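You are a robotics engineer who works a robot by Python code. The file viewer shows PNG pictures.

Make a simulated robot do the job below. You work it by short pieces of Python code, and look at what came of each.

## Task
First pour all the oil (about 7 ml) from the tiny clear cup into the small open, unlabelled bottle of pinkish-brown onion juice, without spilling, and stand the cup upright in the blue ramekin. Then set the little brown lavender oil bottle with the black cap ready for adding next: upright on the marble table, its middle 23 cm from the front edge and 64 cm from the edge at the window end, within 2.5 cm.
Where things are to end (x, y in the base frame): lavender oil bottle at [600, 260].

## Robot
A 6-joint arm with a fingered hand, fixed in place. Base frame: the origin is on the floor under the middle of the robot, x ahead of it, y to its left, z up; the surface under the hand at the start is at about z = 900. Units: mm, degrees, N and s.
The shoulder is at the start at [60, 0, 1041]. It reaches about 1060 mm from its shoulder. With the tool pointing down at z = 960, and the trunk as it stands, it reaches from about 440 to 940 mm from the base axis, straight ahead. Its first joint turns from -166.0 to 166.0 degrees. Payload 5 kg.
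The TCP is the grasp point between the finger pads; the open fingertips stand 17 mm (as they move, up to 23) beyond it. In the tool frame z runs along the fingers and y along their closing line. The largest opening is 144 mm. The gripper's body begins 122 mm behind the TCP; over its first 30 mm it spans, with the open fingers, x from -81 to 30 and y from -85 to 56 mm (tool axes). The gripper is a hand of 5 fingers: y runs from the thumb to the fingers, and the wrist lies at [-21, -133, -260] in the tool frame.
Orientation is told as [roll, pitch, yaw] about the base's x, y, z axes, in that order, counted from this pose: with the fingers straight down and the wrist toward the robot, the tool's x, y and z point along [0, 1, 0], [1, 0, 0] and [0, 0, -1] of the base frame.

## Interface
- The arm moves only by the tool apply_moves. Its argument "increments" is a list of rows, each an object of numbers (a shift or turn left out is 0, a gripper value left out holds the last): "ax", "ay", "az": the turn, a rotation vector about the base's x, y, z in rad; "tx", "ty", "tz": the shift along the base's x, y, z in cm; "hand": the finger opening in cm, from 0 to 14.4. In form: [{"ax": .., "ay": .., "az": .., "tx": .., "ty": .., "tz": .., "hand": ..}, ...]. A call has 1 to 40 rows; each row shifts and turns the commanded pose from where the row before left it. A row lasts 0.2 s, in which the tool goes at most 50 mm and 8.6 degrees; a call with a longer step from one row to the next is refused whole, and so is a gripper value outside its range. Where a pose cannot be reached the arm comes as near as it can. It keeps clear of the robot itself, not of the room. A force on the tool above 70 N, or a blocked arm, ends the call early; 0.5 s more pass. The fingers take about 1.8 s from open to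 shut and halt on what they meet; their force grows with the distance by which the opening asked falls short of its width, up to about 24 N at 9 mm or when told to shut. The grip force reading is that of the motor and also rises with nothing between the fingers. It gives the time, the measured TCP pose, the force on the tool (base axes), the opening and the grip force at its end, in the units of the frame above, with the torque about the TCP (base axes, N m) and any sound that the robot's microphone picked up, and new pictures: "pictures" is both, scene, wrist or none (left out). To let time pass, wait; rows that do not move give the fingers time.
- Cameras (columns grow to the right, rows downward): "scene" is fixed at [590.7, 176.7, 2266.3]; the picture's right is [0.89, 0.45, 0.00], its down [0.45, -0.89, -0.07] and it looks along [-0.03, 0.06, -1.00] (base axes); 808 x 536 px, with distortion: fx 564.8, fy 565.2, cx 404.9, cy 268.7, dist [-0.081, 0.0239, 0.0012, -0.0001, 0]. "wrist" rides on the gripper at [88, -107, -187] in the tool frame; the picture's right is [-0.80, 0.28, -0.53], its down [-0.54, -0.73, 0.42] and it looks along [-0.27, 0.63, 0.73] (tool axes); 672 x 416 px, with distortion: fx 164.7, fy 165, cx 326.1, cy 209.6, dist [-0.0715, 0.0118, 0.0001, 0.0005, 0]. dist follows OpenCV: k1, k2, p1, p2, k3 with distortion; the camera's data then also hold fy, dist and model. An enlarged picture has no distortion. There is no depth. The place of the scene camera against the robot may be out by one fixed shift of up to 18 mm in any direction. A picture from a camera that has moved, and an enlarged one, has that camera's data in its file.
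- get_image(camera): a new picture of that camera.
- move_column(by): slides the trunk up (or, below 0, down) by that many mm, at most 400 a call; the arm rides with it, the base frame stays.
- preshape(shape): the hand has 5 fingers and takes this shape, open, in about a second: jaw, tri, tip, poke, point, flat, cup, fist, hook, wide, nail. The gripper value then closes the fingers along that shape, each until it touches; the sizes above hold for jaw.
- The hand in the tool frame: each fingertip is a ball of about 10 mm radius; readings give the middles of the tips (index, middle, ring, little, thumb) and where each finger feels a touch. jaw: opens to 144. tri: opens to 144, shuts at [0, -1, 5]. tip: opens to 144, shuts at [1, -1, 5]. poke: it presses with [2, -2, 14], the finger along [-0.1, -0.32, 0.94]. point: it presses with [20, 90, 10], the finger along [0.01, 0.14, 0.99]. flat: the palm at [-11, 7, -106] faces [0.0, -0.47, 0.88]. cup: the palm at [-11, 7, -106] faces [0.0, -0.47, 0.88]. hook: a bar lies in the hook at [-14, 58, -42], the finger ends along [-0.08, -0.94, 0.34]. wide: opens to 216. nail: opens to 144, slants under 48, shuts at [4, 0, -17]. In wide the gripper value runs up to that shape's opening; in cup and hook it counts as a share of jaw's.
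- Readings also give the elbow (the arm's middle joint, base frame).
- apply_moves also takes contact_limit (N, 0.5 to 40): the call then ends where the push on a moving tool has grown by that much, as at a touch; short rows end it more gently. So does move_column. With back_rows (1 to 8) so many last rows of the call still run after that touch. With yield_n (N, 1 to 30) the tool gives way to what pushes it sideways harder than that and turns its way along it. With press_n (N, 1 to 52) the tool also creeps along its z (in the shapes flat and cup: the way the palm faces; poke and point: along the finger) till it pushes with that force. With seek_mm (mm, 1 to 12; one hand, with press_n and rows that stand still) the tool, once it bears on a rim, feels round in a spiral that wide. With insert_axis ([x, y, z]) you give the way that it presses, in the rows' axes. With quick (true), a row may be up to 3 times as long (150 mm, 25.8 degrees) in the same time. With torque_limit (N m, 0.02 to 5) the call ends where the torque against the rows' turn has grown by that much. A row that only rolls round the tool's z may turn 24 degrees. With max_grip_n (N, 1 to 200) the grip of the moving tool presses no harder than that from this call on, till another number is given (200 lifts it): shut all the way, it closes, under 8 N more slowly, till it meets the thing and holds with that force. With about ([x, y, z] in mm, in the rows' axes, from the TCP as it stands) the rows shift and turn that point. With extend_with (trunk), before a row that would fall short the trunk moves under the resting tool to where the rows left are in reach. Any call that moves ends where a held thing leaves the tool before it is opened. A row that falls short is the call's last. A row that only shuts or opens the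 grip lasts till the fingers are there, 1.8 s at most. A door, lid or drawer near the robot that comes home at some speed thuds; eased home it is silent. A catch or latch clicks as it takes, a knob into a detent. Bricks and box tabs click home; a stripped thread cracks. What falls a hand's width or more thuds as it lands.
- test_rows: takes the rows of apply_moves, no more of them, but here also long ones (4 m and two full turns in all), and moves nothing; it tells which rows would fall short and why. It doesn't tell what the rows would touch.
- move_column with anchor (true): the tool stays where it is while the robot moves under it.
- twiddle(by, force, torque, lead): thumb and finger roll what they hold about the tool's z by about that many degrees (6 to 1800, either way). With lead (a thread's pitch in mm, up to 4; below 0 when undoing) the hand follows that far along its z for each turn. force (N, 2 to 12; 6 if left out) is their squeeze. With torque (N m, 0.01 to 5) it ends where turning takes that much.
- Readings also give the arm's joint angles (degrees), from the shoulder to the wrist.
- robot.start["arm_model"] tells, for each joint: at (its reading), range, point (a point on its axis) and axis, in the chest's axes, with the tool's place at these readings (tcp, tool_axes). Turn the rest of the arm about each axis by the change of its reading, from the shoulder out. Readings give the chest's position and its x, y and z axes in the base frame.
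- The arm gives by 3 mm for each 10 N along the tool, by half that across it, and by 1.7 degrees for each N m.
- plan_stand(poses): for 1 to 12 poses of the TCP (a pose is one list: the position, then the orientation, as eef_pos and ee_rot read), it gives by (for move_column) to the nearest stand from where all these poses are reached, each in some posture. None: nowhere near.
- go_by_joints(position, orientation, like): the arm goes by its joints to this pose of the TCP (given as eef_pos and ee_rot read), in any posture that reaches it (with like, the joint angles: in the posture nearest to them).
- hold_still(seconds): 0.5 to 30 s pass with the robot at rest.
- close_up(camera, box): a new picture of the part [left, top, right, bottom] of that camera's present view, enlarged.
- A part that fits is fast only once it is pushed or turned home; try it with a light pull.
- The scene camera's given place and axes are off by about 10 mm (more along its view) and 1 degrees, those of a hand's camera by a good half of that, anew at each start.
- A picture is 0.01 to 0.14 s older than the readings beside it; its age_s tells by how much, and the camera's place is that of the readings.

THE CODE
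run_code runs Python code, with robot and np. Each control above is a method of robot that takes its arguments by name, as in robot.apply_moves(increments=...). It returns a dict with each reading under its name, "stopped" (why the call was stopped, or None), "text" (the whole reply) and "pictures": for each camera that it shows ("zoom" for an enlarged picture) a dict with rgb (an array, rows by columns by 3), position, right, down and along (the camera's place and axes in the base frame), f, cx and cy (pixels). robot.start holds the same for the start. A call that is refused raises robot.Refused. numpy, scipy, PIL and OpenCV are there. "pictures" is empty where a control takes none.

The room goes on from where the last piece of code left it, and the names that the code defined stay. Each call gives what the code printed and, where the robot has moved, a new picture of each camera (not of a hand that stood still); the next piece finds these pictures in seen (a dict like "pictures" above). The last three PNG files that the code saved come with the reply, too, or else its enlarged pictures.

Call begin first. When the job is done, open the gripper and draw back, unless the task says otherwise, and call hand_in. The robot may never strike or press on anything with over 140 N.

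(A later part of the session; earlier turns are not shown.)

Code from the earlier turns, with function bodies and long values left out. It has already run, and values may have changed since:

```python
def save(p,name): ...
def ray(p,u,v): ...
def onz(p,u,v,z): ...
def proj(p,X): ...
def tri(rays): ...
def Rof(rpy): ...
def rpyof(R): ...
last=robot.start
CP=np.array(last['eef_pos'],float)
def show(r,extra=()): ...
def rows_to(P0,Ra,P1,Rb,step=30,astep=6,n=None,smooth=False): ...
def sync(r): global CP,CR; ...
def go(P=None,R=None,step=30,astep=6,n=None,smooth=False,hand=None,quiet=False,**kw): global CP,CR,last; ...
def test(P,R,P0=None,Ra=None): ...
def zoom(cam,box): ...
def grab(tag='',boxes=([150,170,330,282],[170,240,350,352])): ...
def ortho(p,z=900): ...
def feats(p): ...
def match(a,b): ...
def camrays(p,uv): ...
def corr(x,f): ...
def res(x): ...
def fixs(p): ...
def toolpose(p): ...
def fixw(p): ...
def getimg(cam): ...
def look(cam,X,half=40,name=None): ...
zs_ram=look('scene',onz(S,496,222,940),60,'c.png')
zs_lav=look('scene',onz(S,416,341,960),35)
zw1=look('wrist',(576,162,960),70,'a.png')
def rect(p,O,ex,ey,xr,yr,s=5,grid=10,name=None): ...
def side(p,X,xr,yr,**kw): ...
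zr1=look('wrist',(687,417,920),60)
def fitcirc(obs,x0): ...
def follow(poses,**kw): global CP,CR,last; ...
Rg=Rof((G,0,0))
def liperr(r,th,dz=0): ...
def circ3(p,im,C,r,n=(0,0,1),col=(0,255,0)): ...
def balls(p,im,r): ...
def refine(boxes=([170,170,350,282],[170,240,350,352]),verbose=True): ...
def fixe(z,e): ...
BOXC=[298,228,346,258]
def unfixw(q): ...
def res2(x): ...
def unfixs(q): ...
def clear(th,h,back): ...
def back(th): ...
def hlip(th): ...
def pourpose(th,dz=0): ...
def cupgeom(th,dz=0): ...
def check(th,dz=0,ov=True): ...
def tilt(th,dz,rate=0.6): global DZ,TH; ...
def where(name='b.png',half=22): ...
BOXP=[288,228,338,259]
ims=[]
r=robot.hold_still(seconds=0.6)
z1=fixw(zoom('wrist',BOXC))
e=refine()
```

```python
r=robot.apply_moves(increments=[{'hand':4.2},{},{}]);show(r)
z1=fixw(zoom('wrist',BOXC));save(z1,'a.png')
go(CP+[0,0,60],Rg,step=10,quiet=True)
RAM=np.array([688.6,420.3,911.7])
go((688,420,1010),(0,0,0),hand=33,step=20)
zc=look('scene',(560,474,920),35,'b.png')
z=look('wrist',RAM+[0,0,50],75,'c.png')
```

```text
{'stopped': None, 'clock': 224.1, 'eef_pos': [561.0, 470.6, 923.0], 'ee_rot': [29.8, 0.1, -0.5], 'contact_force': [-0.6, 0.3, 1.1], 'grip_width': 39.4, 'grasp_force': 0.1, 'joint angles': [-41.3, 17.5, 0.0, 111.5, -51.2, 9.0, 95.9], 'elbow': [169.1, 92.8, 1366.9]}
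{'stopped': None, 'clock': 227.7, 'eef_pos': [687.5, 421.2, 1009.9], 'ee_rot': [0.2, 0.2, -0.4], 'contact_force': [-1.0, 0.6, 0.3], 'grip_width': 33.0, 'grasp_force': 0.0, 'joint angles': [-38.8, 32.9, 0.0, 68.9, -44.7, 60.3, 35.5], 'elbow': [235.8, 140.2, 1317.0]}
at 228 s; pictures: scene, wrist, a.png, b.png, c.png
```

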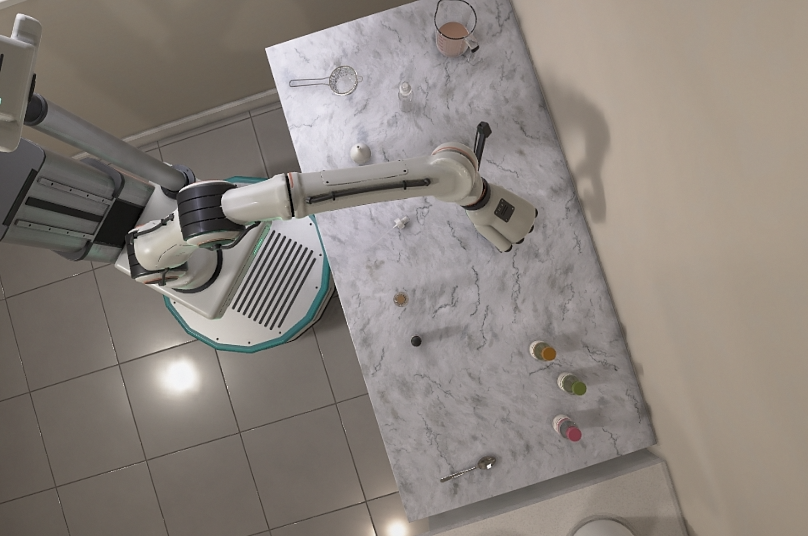

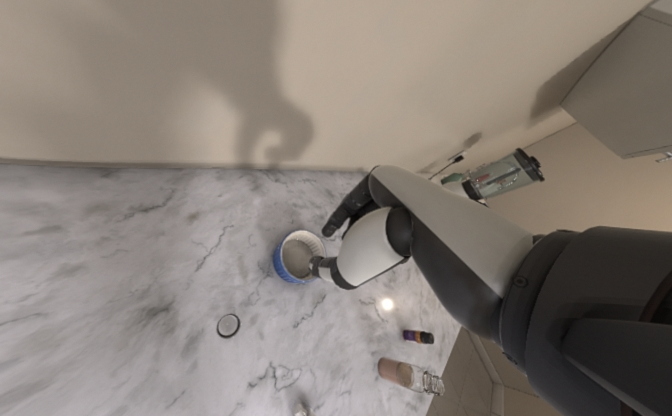

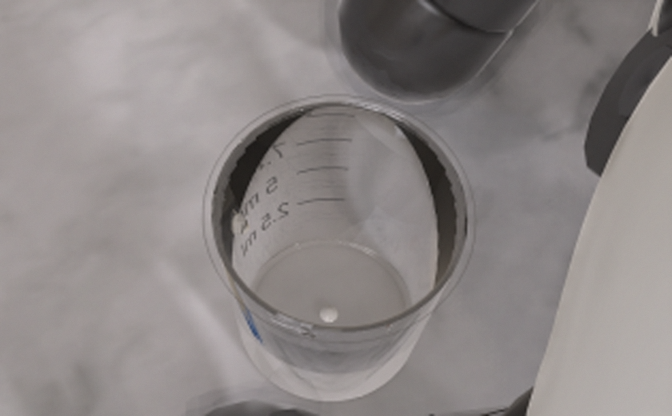

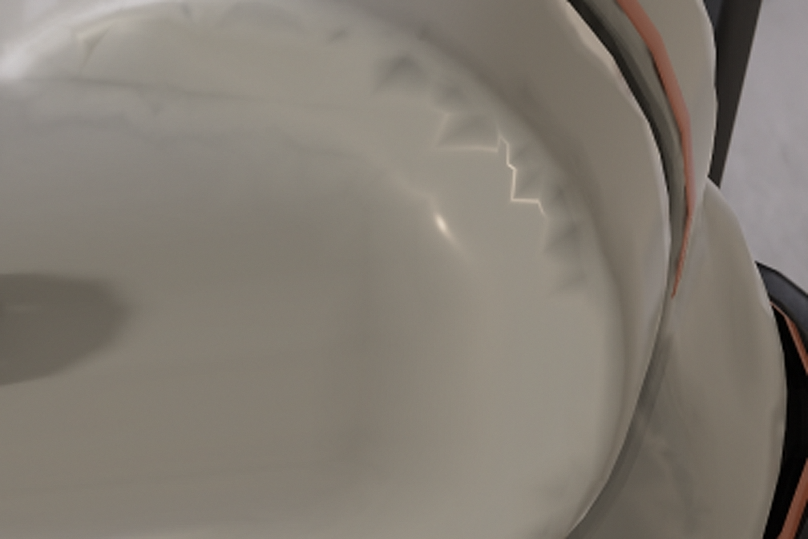

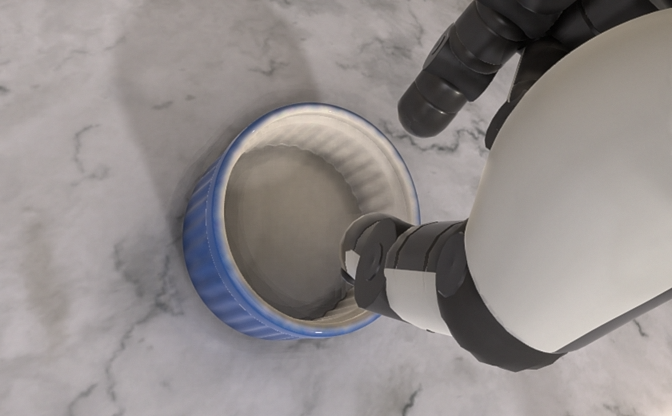

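```python
go((687.4,420.5,965),(0,0,0),step=10,quiet=True)
r=go((687.4,420.5,932),(0,0,0),n=33,contact_limit=2)
r=robot.hold_still(seconds=0.8);show(r,('mean force','fingertips','touch'))
z=look('wrist',RAM+[0,0,35],60,'a.png')
e=refine();print(fixe(z,e)['P'])
```

```text
STOPPED clock: 233.2
eef_pos: [687.8, 422.2, 949.5]
ee_rot: [-0.3, 0.0, -0.2]
contact_force: [1.4, 0.3, 0.7]
torque: [0.0, -0.02, 0.01]
grip_width: 31.8
grasp_force: 0.1
shape: tip
fingertips: [[-0.2, 25.6, 6.3], [-12.0, -5.6, -66.6], [-34.6, -9.5, -78.9], [-52.3, -12.3, -87.4], [0.1, -27.3, 4.3]]
touch: [[1.7, 39.1, 2.5], -, -, -, [-0.3, -40.2, 3.4]]
joint angles: [-39.1, 35.0, 0.0, 74.2, -46.6, 53.0, 43.3]
elbow: [240.6, 149.0, 1305.6]
joints allow a turn about the tool's z of: [50.0, -100.0]
trunk travel left (down, up): [-450.0, 140.0]
chest position: [1.0, 1.2, 1041.2]
chest axes: [[1.0, 0.0, -0.0012], [0.0, 1.0, -0.0017], [0.0012, 0.0017, 1.0]]
stopped in row 18: the force on the tool changed by as much as was asked; the commanded pose now lies on the row's line, as far along as the tool got
{'stopped': None, 'clock': 234.0, 'eef_pos': [687.9, 421.7, 949.6], 'ee_rot': [-0.3, 0.0, -0.2], 'contact_force': [1.1, 0.3, 1.3], 'grip_width': 32.6, 'grasp_force': 0.1, 'joint angles': [-39.0, 35.0, 0.0, 74.2, -46.6, 53.0, 43.2], 'elbow': [240.6, 149.0, 1305.6], 'mean force': [0.91, 0.48, 0.74], 'fingertips': [[-0.2, 25.6, 6.3], [-12.0, -5.6, -66.6], [-34.6, -9.5, -78.9], [-52.3, -12.3, -87.4], [0.1, -27.3, 4.3]], 'touch': [[2.1, 38.8, 3.2], None, None, None, [-1.1, -40.1, 2.7]]}
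n 340 tool err [-0.88 -1.5   0.89  0.02  0.1   0.12] rms 0.23
[687.9244709  420.27695123 949.94253068]
at 234 s; pictures: scene, wrist, a.png
```

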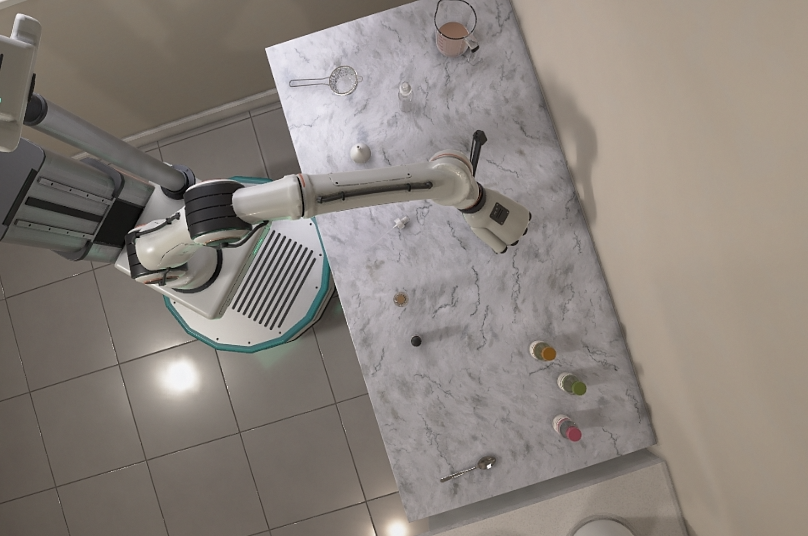

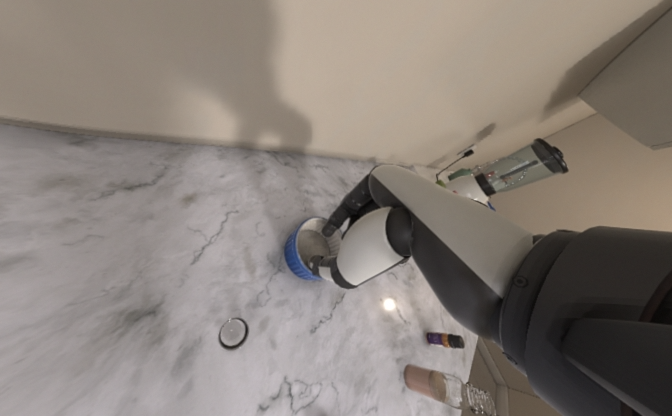

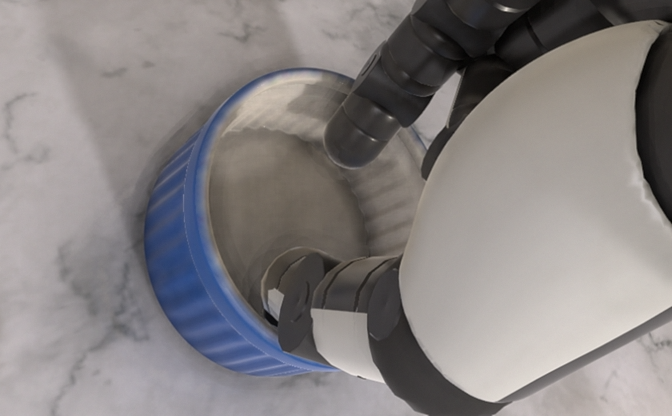

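```python
CP=np.array([687.4,420.5,949.0]);CR=Rof((0,0,0))
go((687.4,420.5,1000),(0,0,0),step=10,quiet=True)
go((561,473,990),(0,0,0),hand=44,step=20,quiet=True)
go((561,473,955),(0,0,0),step=8)
robot.hold_still(seconds=0.5)
e=refine();z=fixe(look('wrist',(561,473,928),30),e);print(z['P'],CP)
im=z['rgb'].copy();circ3(z,im,(561,473,927.8),15);save(im,'a.png')
```

```text
{'stopped': None, 'clock': 238.8, 'eef_pos': [560.7, 475.0, 954.0], 'ee_rot': [-0.3, 0.0, -0.4], 'contact_force': [0.7, -0.6, -0.2], 'grip_width': 44.5, 'grasp_force': 0.0, 'joint angles': [-51.0, 25.9, 0.0, 87.4, -54.0, 56.9, 57.6], 'elbow': [180.8, 148.1, 1342.4]}
n 414 tool err [-0.48 -1.32  1.39 -0.01  0.08 -0.02] rms 0.23
[561.65629355 471.76108551 955.83338649] [561. 473. 955.]
at 239 s; pictures: scene, wrist, a.png
```

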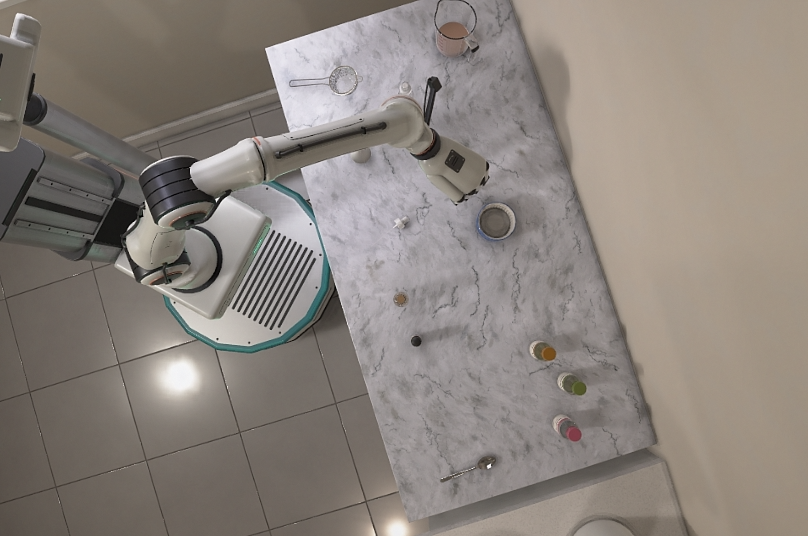

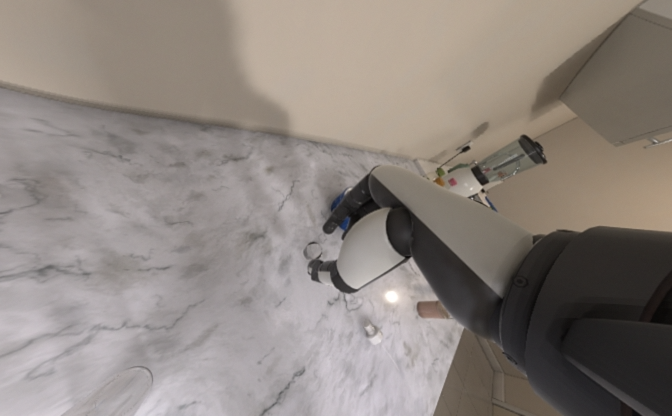

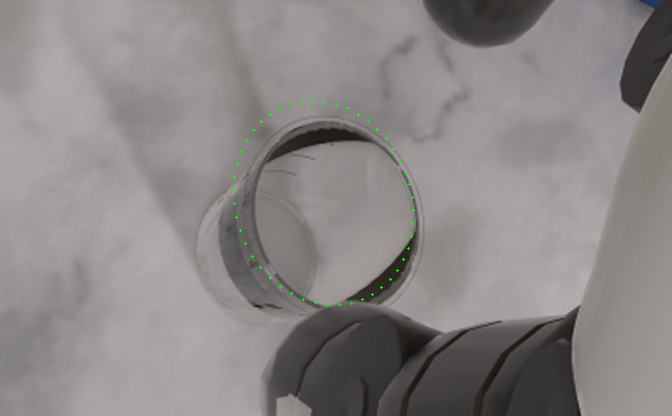

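```python
c=onz(z,335,214,927.8);print(c)
want=c-Rof((0,0,0))@np.array([-0.3,-1.0,5.9])
cmd=want-(z['P']-CP);print(want,cmd)
go((cmd[0],cmd[1],948),(0,0,0),step=4,quiet=True)
go(cmd,(0,0,0),step=3,contact_limit=3)
r=robot.apply_moves(increments=[{'hand':3.6},{}],max_grip_n=3);show(r,('fingertips',))
z1=fixw(zoom('wrist',[294,226,346,260]));save(z1,'a.png')
e=refine();z1=fixe(z1,e);print(z1['P'])
```

```text
[559.87284452 470.83735187 927.8       ]
[560.87284452 471.13735187 933.7       ] [560.21655097 472.37626636 932.86661351]
{'stopped': None, 'clock': 241.7, 'eef_pos': [560.0, 473.0, 932.9], 'ee_rot': [-0.3, 0.0, -0.4], 'contact_force': [0.5, 0.5, 0.3], 'grip_width': 44.5, 'grasp_force': 0.1, 'joint angles': [-51.0, 26.9, 0.0, 89.0, -54.8, 54.4, 60.6], 'elbow': [184.9, 149.7, 1338.1]}
{'stopped': None, 'clock': 243.2, 'eef_pos': [559.9, 473.3, 933.0], 'ee_rot': [-0.3, 0.0, -0.4], 'contact_force': [-0.4, 1.1, -0.6], 'grip_width': 35.8, 'grasp_force': 0.1, 'joint angles': [-51.0, 27.0, 0.0, 88.9, -54.8, 54.4, 60.6], 'elbow': [184.9, 149.7, 1338.1], 'fingertips': [[0.4, 28.2, 5.6], [-12.3, -5.6, -67.1], [-34.9, -9.8, -78.7], [-52.2, -11.4, -87.7], [0.2, -28.6, 3.6]]}
n 308 tool err [-0.16 -0.85 -0.36  0.14  0.13  0.14] rms 0.24
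[561.0560641  471.52378687 934.4054514 ]
at 243 s; pictures: scene, wrist, a.png
```

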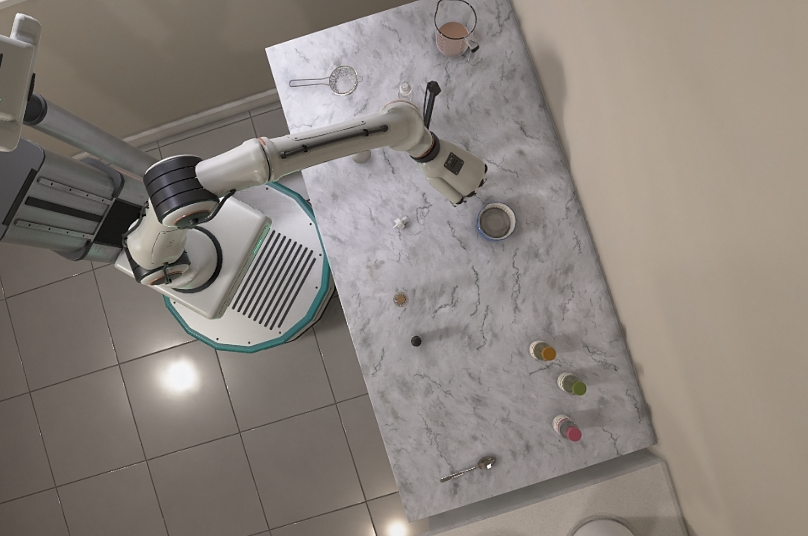

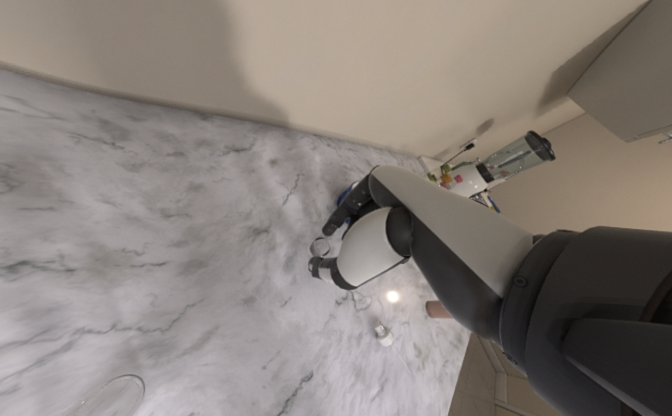

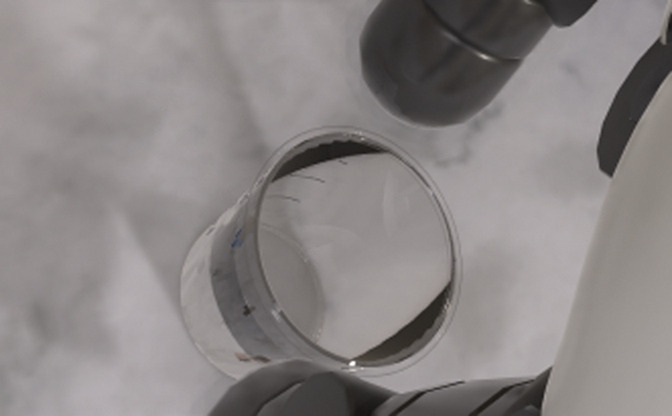

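```python
go(CP+[0,-0.3,-1.0],quiet=True)
r=robot.apply_moves(increments=[{'hand':0},{},{},{}],max_grip_n=3);show(r,('fingertips','touch','mean force'))
BOXD=[294,226,346,260]
z1=fixw(zoom('wrist',BOXD));save(z1,'a.png')
go(CP+[0,0,4],n=5);print(last.get('touch'))
z2=fixw(zoom('wrist',BOXD));save(z2,'b.png')
```

```text
{'stopped': None, 'clock': 245.3, 'eef_pos': [561.5, 473.2, 931.7], 'ee_rot': [-0.3, 0.0, -0.4], 'contact_force': [0.5, -1.6, 0.7], 'grip_width': 25.5, 'grasp_force': 3.6, 'joint angles': [-50.9, 27.0, 0.0, 89.0, -54.9, 54.3, 60.8], 'elbow': [180.7, 153.3, 1337.9], 'fingertips': [[0.8, 20.9, 6.7], [-11.2, -5.0, -74.0], [-35.4, -8.4, -85.5], [-52.2, -9.9, -93.3], [-0.6, -23.8, 4.3]], 'touch': [[-0.6, 13.4, 4.6], None, None, None, [-0.4, -13.7, 4.3]], 'mean force': [0.07, 0.14, 0.06]}
{'stopped': None, 'clock': 246.8, 'eef_pos': [560.4, 472.9, 935.4], 'ee_rot': [-0.3, 0.0, -0.4], 'contact_force': [-0.8, -0.5, 0.3], 'grip_width': 25.5, 'grasp_force': 3.0, 'joint angles': [-51.0, 26.8, 0.0, 88.9, -54.7, 54.7, 60.4], 'elbow': [182.5, 154.5, 1338.1]}
[[0.6, 13.3, 4.9], None, None, None, [0.4, -14.2, 5.0]]
at 247 s; pictures: scene, wrist, a.png, b.png
```

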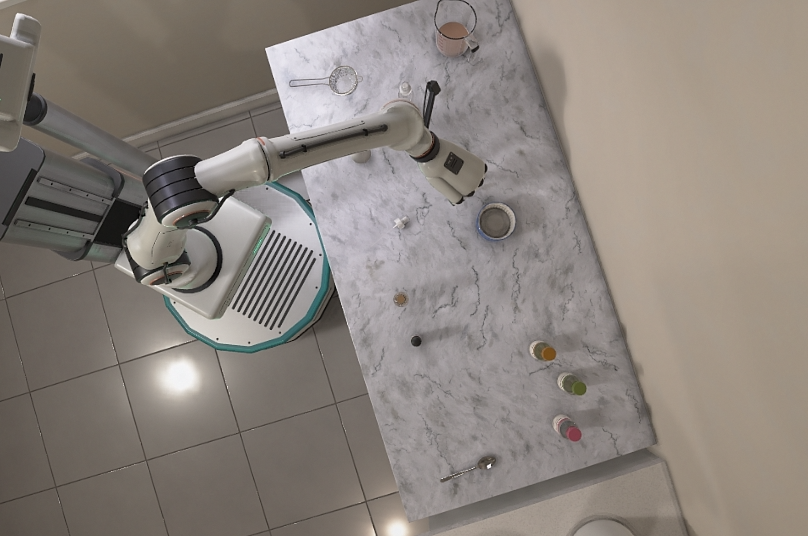

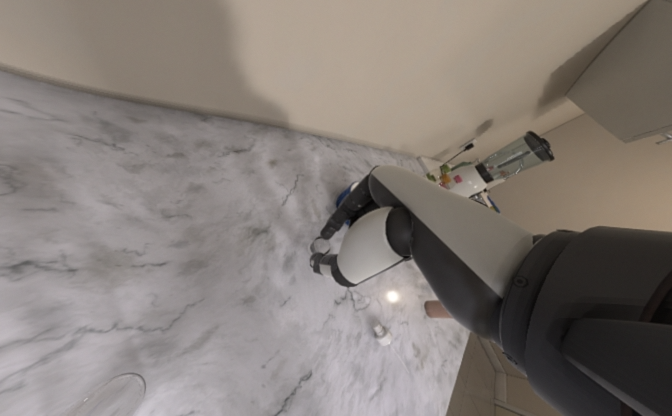

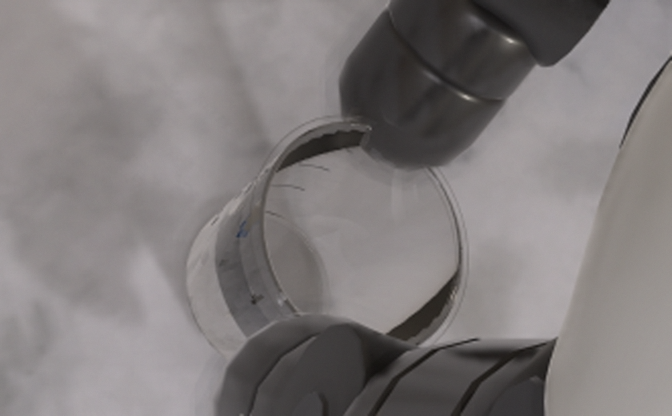

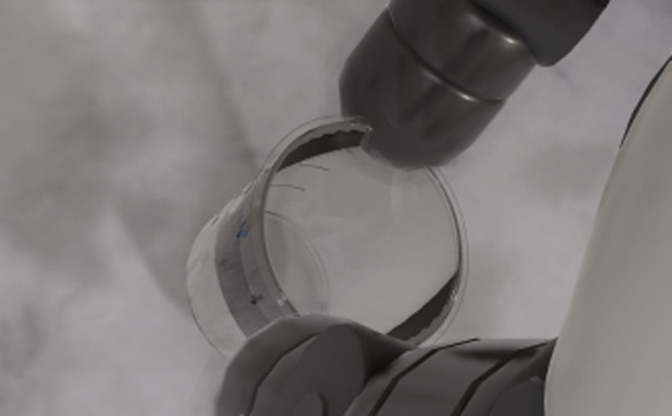

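```python
go(CP+[0,0,65],smooth=True,step=12,quiet=True)
go((687.4,420.5,1000),smooth=True,step=15,quiet=True)
go((687.4,420.5,955),smooth=True,step=8,quiet=True)
z1=fixw(zoom('wrist',BOXD));save(z1,'a.png')
r=go((687.4,420.5,938),n=24,contact_limit=1.8)
r=robot.hold_still(seconds=0.8);show(r,('mean force','fingertips','touch'))
z2=fixw(zoom('wrist',BOXD));save(z2,'b.png')
e=refine();print(fixe(z2,e)['P'])
```

```text
STOPPED clock: 259.5
eef_pos: [687.2, 421.3, 940.3]
ee_rot: [0.0, -0.2, -0.4]
contact_force: [-0.2, -0.5, 0.6]
torque: [-0.03, -0.04, -0.02]
grip_width: 24.1
grasp_force: 3.1
shape: tip
fingertips: [[1.2, 21.0, 6.0], [-12.6, -4.2, -75.3], [-34.6, -8.4, -85.7], [-51.9, -9.5, -93.7], [-0.6, -23.4, 4.0]]
touch: [[1.2, 13.4, 4.6], -, -, -, [0.8, -17.6, 4.5]]
joint angles: [-39.1, 35.0, 0.0, 75.3, -47.0, 51.6, 44.8]
elbow: [242.1, 149.0, 1309.5]
joints allow a turn about the tool's z of: [50.0, -100.0]
trunk travel left (down, up): [-450.0, 140.0]
chest position: [0.9, 1.2, 1041.2]
chest axes: [[1.0, 0.0, -0.0012], [0.0, 1.0, -0.0016], [0.0012, 0.0016, 1.0]]
stopped in row 22: the force on the tool changed by as much as was asked; the commanded pose now lies on the row's line, as far along as the tool got
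{'stopped': None, 'clock': 260.3, 'eef_pos': [687.2, 421.3, 940.3], 'ee_rot': [0.0, -0.2, -0.4], 'contact_force': [0.4, 0.0, 1.3], 'grip_width': 24.1, 'grasp_force': 2.9, 'joint angles': [-39.1, 35.0, 0.0, 75.3, -47.0, 51.6, 44.7], 'elbow': [242.1, 149.0, 1309.5], 'mean force': [0.7, -0.2, 0.8], 'fingertips': [[1.2, 21.0, 6.0], [-12.6, -4.2, -75.3], [-34.6, -8.4, -85.7], [-51.9, -9.5, -93.7], [-0.6, -23.4, 4.0]], 'touch': [[-0.9, 13.0, 4.7], None, None, None, [0.3, -18.8, 4.0]]}
n 371 tool err [ 0.28 -2.27  1.16  0.03 -0.03  0.02] rms 0.25
[687.25391496 419.93410452 942.53370373]
at 260 s; pictures: scene, wrist, a.png, b.png
```

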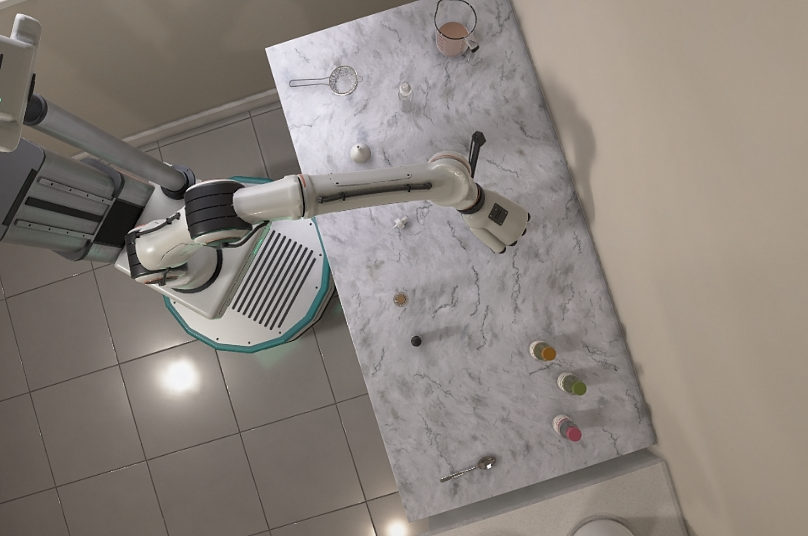

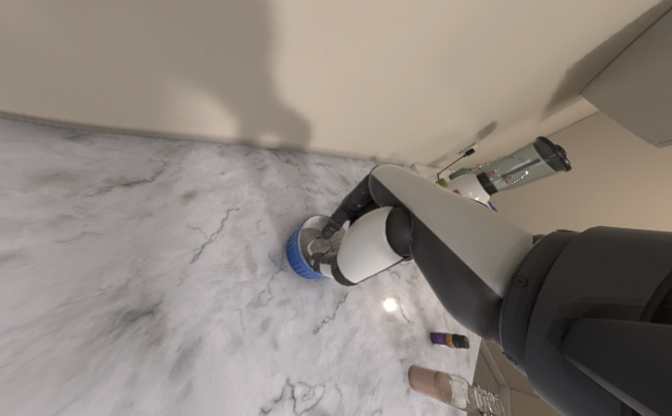

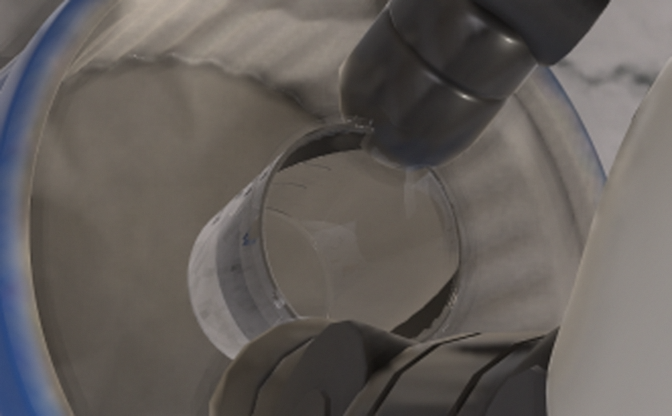

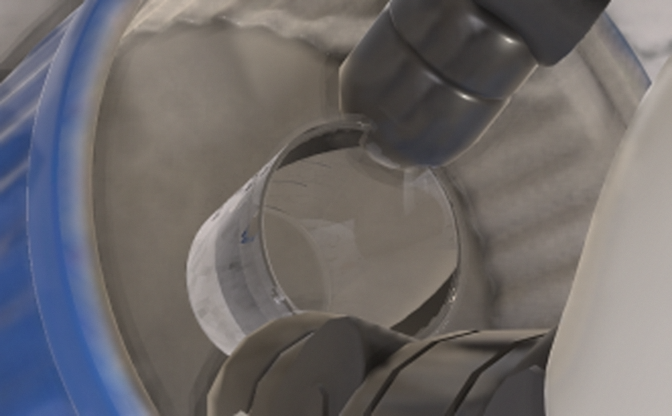

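```python
CP=np.array([687.4,420.5,940.5]);CR=Rof((0,0,0))
go(CP+[0.5,0,3],n=3,quiet=True);print(last.get('touch'))
r=robot.apply_moves(increments=[{'hand':2.9},{},{},{}]);show(r,('fingertips','touch','mean force','sound'))
z2=fixw(zoom('wrist',BOXD));save(z2,'b.png')
```

```text
[[0.2, 13.3, 4.6], None, None, None, [-0.7, -14.0, 5.4]]
{'stopped': None, 'clock': 262.7, 'eef_pos': [687.9, 420.8, 944.1], 'ee_rot': [0.0, -0.2, -0.4], 'contact_force': [-1.0, -0.5, 0.2], 'grip_width': 28.5, 'grasp_force': 0.1, 'joint angles': [-39.0, 35.0, 0.0, 74.9, -46.8, 52.0, 44.1], 'elbow': [242.1, 149.0, 1309.5], 'fingertips': [[-0.2, 23.0, 4.9], [-12.6, -4.2, -75.3], [-34.6, -8.4, -85.7], [-51.9, -9.5, -93.7], [0.0, -25.5, 3.3]], 'touch': [[2.3, 37.7, -1.5], None, None, None, [-1.1, -38.9, -1.3]], 'mean force': [-0.39, -0.03, 0.12], 'sound': None}
at 263 s; pictures: scene, wrist, b.png
```

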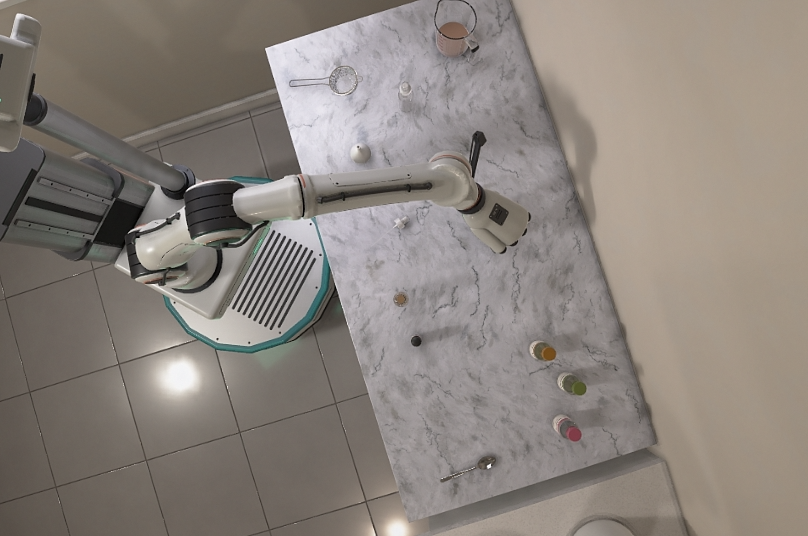

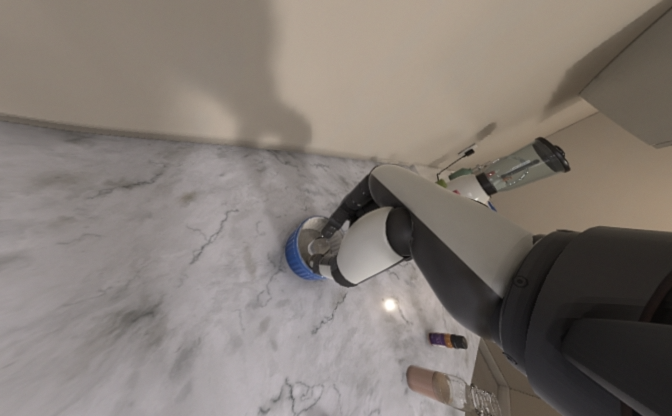

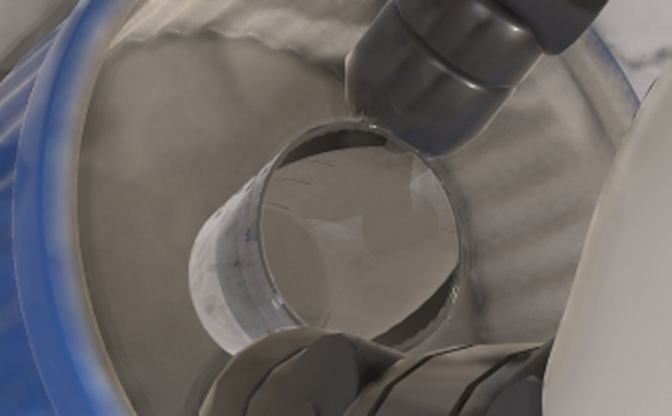

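```python
r=robot.hold_still(seconds=1.5);show(r,('touch','mean force'))
z2=fixw(zoom('wrist',BOXD));save(z2,'a.png')
```

```text
{'stopped': None, 'clock': 264.2, 'eef_pos': [688.1, 420.6, 943.8], 'ee_rot': [0.0, -0.2, -0.4], 'contact_force': [-0.4, -0.4, -0.2], 'grip_width': 29.2, 'grasp_force': 1.2, 'joint angles': [-39.0, 35.1, 0.0, 74.8, -46.7, 52.1, 44.1], 'elbow': [242.1, 149.0, 1309.5], 'touch': None, 'mean force': [-0.51, 0.13, 0.73]}
at 264 s; pictures: scene, wrist, a.png
```

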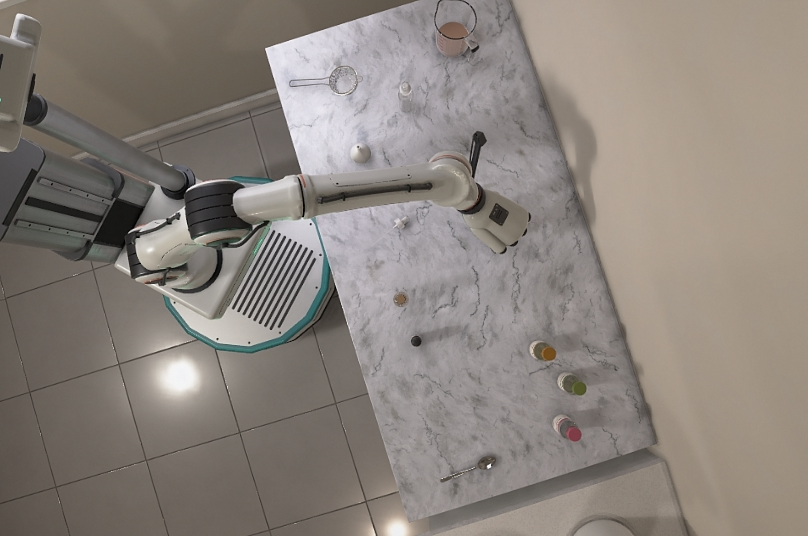

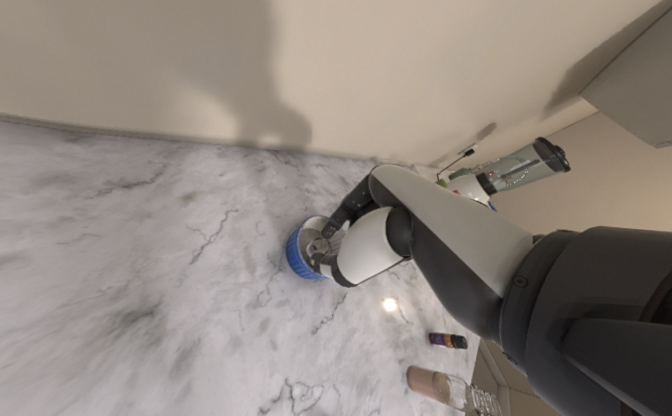

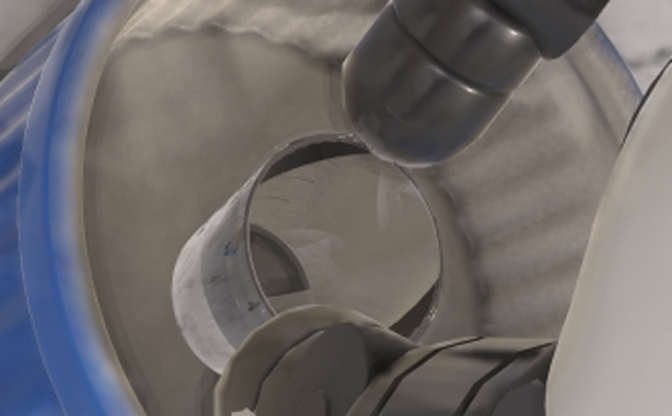

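```python
go(CP+[0,0,12],n=8,quiet=True);print(last.get('touch'),last['grip_width'])
z2=fixw(zoom('wrist',BOXD));save(z2,'a.png')
go(CP+[0,0,70],step=10,quiet=True)
go((680,250,1090),(0,0,0),step=25,hand=50)
z=look('scene',RAM+[0,0,20],55,'b.png')
z=look('wrist',RAM+[0,0,20],55,'c.png')
```

```text
STOPPED clock: 265.1
eef_pos: [687.9, 420.6, 944.4]
ee_rot: [0.0, -0.2, -0.4]
contact_force: [1.1, 0.0, 2.0]
torque: [0.02, 0.01, -0.02]
grip_width: 27.2
grasp_force: 0.1
shape: tip
fingertips: [[-0.6, 23.3, 5.3], [-12.1, -6.0, -67.9], [-35.0, -9.9, -78.6], [-51.4, -11.6, -88.2], [0.2, -24.1, 3.4]]
touch: [[2.7, 40.6, -0.6], -, -, -, [-1.0, -38.6, -2.5]]
joint angles: [-39.0, 35.0, 0.0, 74.9, -46.7, 52.1, 44.1]
elbow: [242.1, 149.0, 1309.5]
joints allow a turn about the tool's z of: [50.0, -100.0]
trunk travel left (down, up): [-450.0, 140.0]
chest position: [0.9, 1.2, 1041.3]
chest axes: [[1.0, 0.0, -0.0012], [0.0, 1.0, -0.0016], [0.0012, 0.0016, 1.0]]
stopped in row 2: the held thing left the tool; the commanded pose is now the measured one
[[2.7, 40.6, -0.6], None, None, None, [-1.0, -38.6, -2.5]] 27.2
{'stopped': None, 'clock': 268.8, 'eef_pos': [680.5, 251.7, 1091.0], 'ee_rot': [0.1, 0.0, 0.3], 'contact_force': [0.4, 0.2, 0.0], 'grip_width': 45.2, 'grasp_force': 0.0, 'joint angles': [-25.1, 14.3, 0.0, 84.4, -34.7, 56.7, 18.6], 'elbow': [171.4, 53.4, 1374.6]}
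at 269 s; pictures: scene, wrist, a.png, b.png, c.png
```

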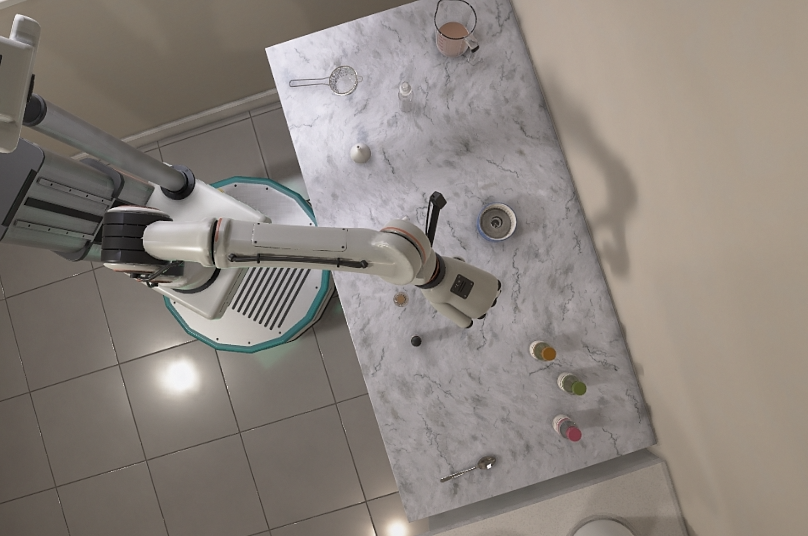

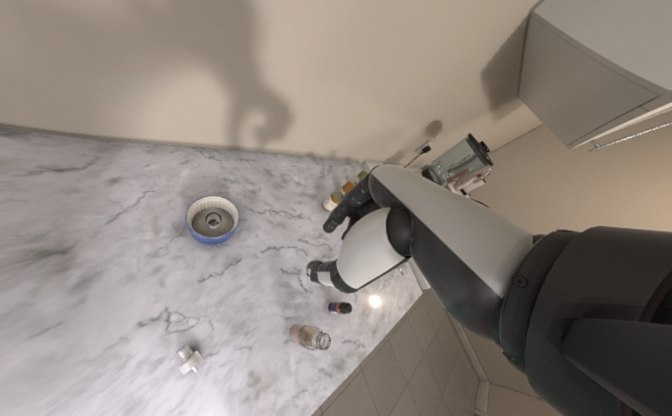

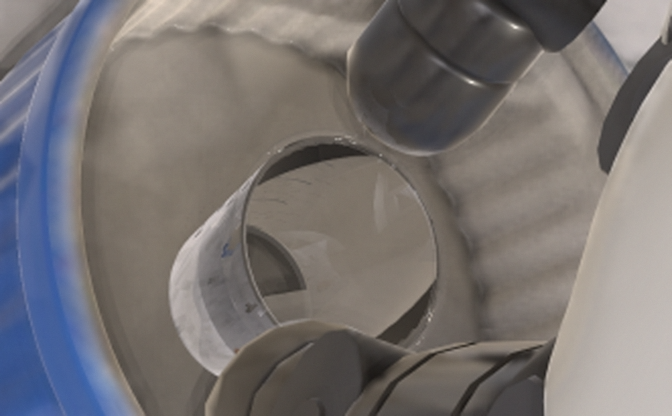

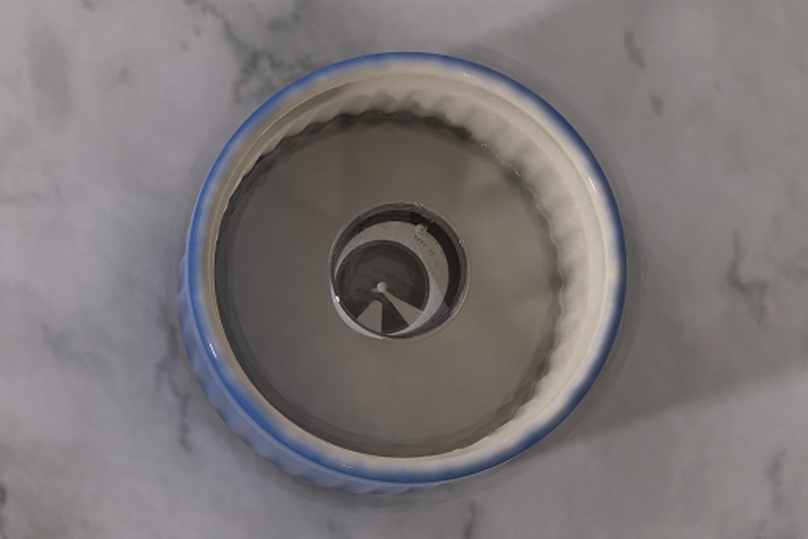

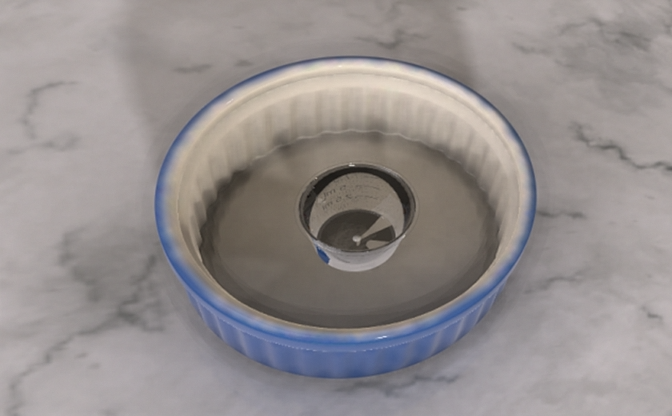

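```python
zsr=look('scene',RAM+[0,0,20],55)
print(tri([ray(zsr,399,271),ray(z,356,208)]),tri([ray(zsr,382,287),ray(z,357,239)]))
go((650,130,1090),(0,0,45),step=25,hand=46)
robot.hold_still(seconds=0.5)
e=refine();zl=fixe(look('wrist',(649,92,935),45),e);save(zl,'a.png');save(zs_lav,'b.png');print(zl['P'])
side(zw1,(649,93,0),(-25,25),(-10,80),s=8,grid=5,name='c.png')
```

```text
(array([688.13030166, 418.98871905, 933.18852774]), [np.float64(0.5844009725534427), np.float64(0.5844009725532976)]) (array([688.05374072, 418.44221399, 909.36964581]), [np.float64(0.9056998196080223), np.float64(0.9056998196078967)])
{'stopped': None, 'clock': 271.0, 'eef_pos': [650.1, 131.3, 1090.3], 'ee_rot': [-0.2, -0.1, 45.4], 'contact_force': [-0.3, -0.4, -0.2], 'grip_width': 44.1, 'grasp_force': 0.0, 'joint angles': [-2.3, 9.7, 0.0, 90.0, 12.5, 64.6, -72.5], 'elbow': [158.5, 5.8, 1384.6]}
n 1401 tool err [-0.98  1.85 -0.09 -0.01  0.02 -0.01] rms 0.24
[ 648.63863112  132.37928832 1091.47100596]
at 272 s; pictures: scene, wrist, a.png, b.png, c.png
```

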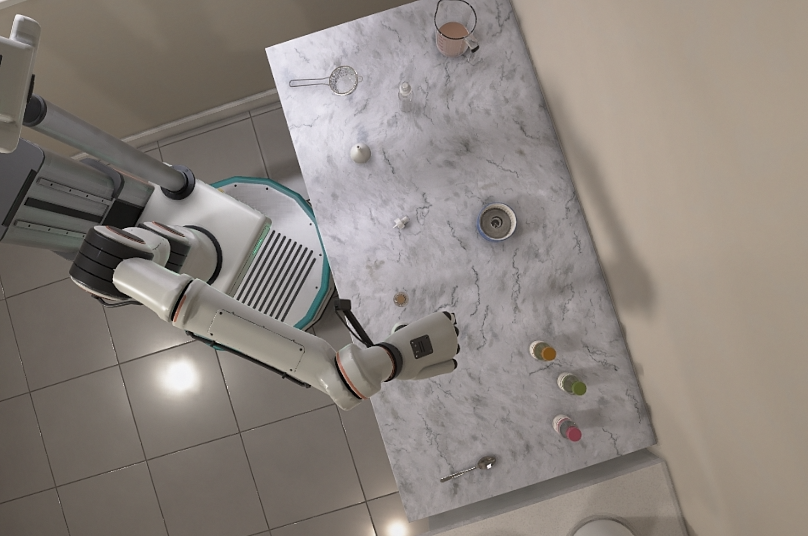

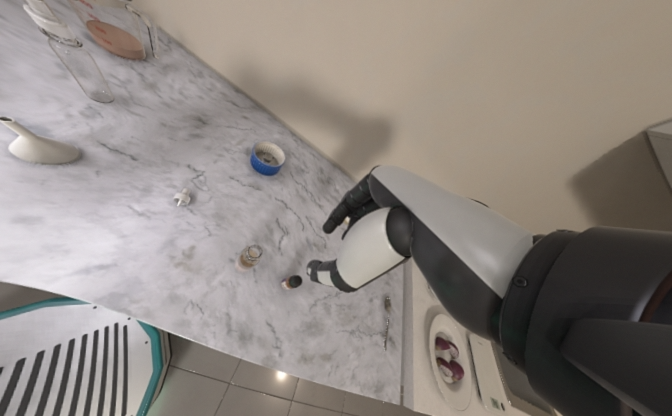

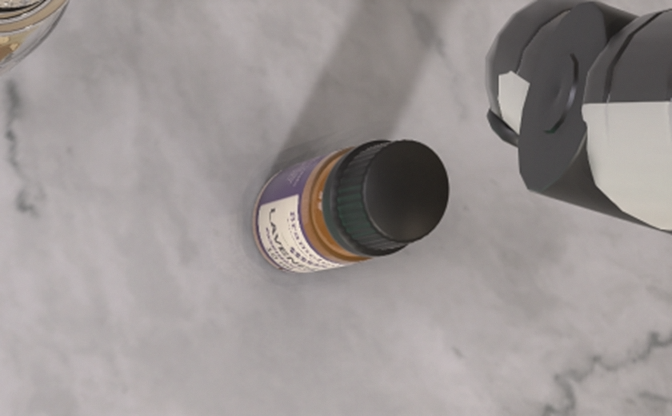

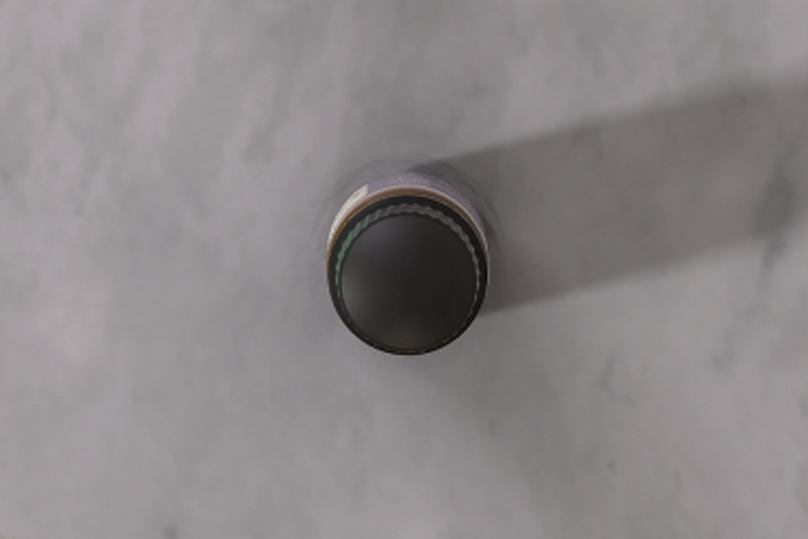

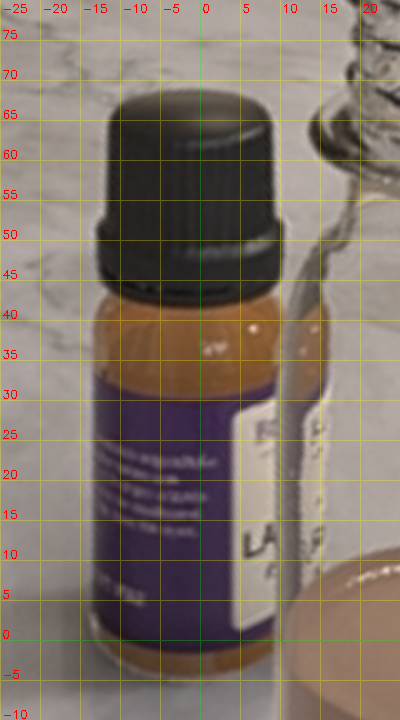

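```python
print(tri([ray(zs_lav,409,282),ray(zl,406,190)]),onz(zs_lav,409,282,968.5),onz(zl,406,190,968.5))
LAV=(onz(zs_lav,409,282,968.5)+onz(zl,406,190,968.5))/2
R45=Rof((0,0,45))
want=np.array([LAV[0],LAV[1],960])-R45@np.array([-0.3,-1.0,5.0])
cmd=want-(zl['P']-CP);print(want,cmd)
go(cmd+[0,0,45],R45,step=15,quiet=True)
go(cmd,R45,step=4,contact_limit=3)
robot.hold_still(seconds=0.5)
e=refine();z=fixe(look('wrist',LAV-[0,0,15],40),e);save(z,'a.png');print(z['P'],want)
```

```text
(array([650.41430698,  92.38847263, 966.11484844]), [np.float64(0.14316562950150505), np.float64(0.14316562950149941)]) [650.32963302  92.69334066 968.5       ] [649.35378941  92.40780459 968.5       ]
[650.33668596  93.46981144 965.        ] [651.69805483  91.09052313 963.52899404]
{'stopped': None, 'clock': 276.6, 'eef_pos': [651.0, 91.6, 963.4], 'ee_rot': [-0.1, 0.0, 45.3], 'contact_force': [-0.7, -0.6, -0.1], 'grip_width': 44.1, 'grasp_force': 0.0, 'joint angles': [2.0, 14.6, 0.0, 102.0, 26.4, 50.9, -85.3], 'elbow': [186.2, -7.9, 1374.8]}
n 339 tool err [-1.18  1.18  1.   -0.09  0.07  0.02] rms 0.22
[650.23742766  93.31240392 965.55889589] [650.33668596  93.46981144 965.        ]
at 277 s; pictures: scene, wrist, a.png
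```

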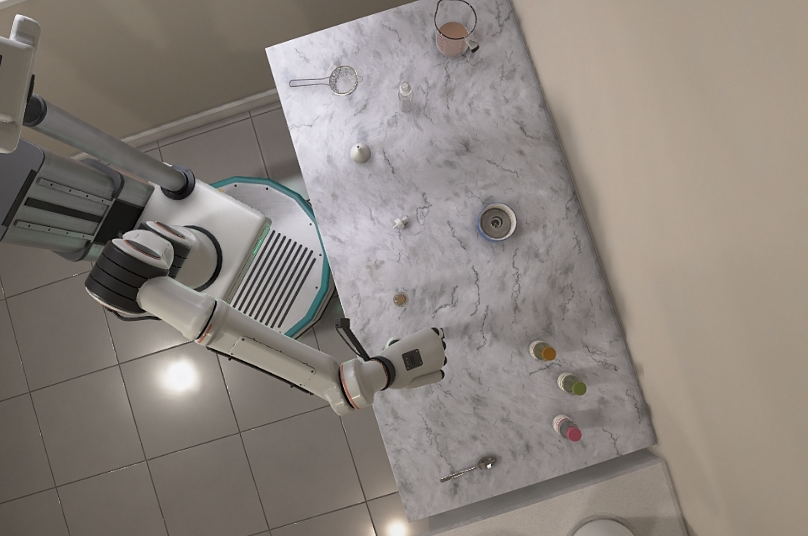

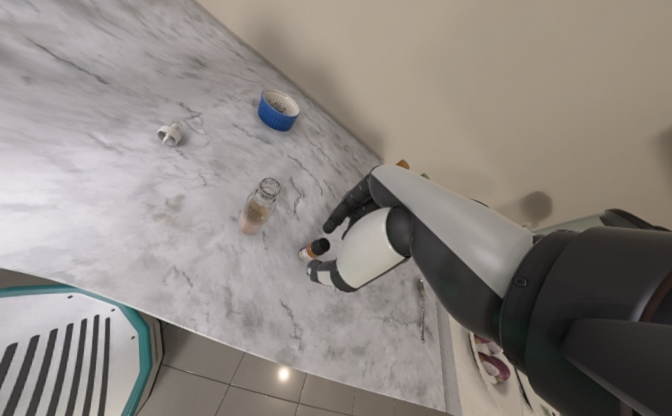

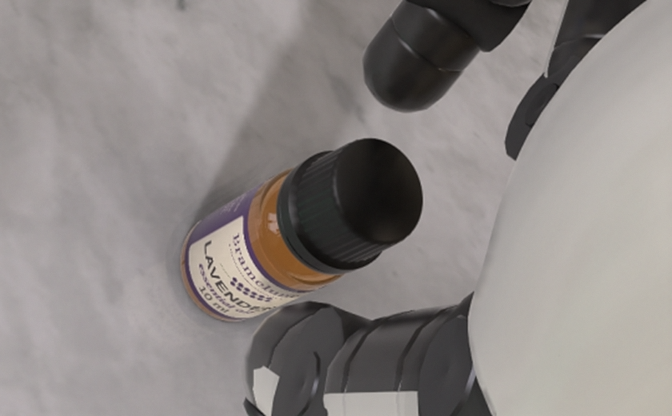

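```python
print(onz(z,378,192,968.5))
robot.apply_moves(increments=[{'hand':3.0},{}],max_grip_n=5)
r=robot.apply_moves(increments=[{'hand':0},{},{},{}],max_grip_n=5);show(r,('touch','mean force'))
BOXL=[270,222,350,272]
z1=fixw(zoom('wrist',BOXL));save(z1,'a.png')
Zpick=CP[2]
go(CP+[0,0,12],n=6);print(last.get('touch'))
z2=fixw(zoom('wrist',BOXL));save(z2,'b.png')
```

```text
[648.75268528  91.80844816 968.5       ]
{'stopped': None, 'clock': 280.2, 'eef_pos': [651.1, 91.6, 963.7], 'ee_rot': [-0.1, 0.0, 45.3], 'contact_force': [-0.1, -0.3, 0.2], 'grip_width': 18.4, 'grasp_force': 5.0, 'joint angles': [2.0, 14.5, 0.0, 102.0, 26.4, 50.9, -85.3], 'elbow': [187.0, -4.4, 1373.5], 'touch': [[1.9, 10.6, 6.1], None, None, None, [0.5, -12.1, 3.8]], 'mean force': [0.16, -0.03, -0.11]}
{'stopped': None, 'clock': 281.7, 'eef_pos': [652.0, 91.7, 977.3], 'ee_rot': [-0.1, 0.0, 45.3], 'contact_force': [0.5, -0.2, -0.2], 'grip_width': 18.3, 'grasp_force': 5.3, 'joint angles': [2.1, 13.9, 0.0, 100.9, 24.9, 52.4, -84.3], 'elbow': [181.1, -5.8, 1374.7]}
[[2.3, 10.4, 5.7], None, None, None, [1.1, -11.6, 4.3]]
at 282 s; pictures: scene, wrist, a.png, b.png
```

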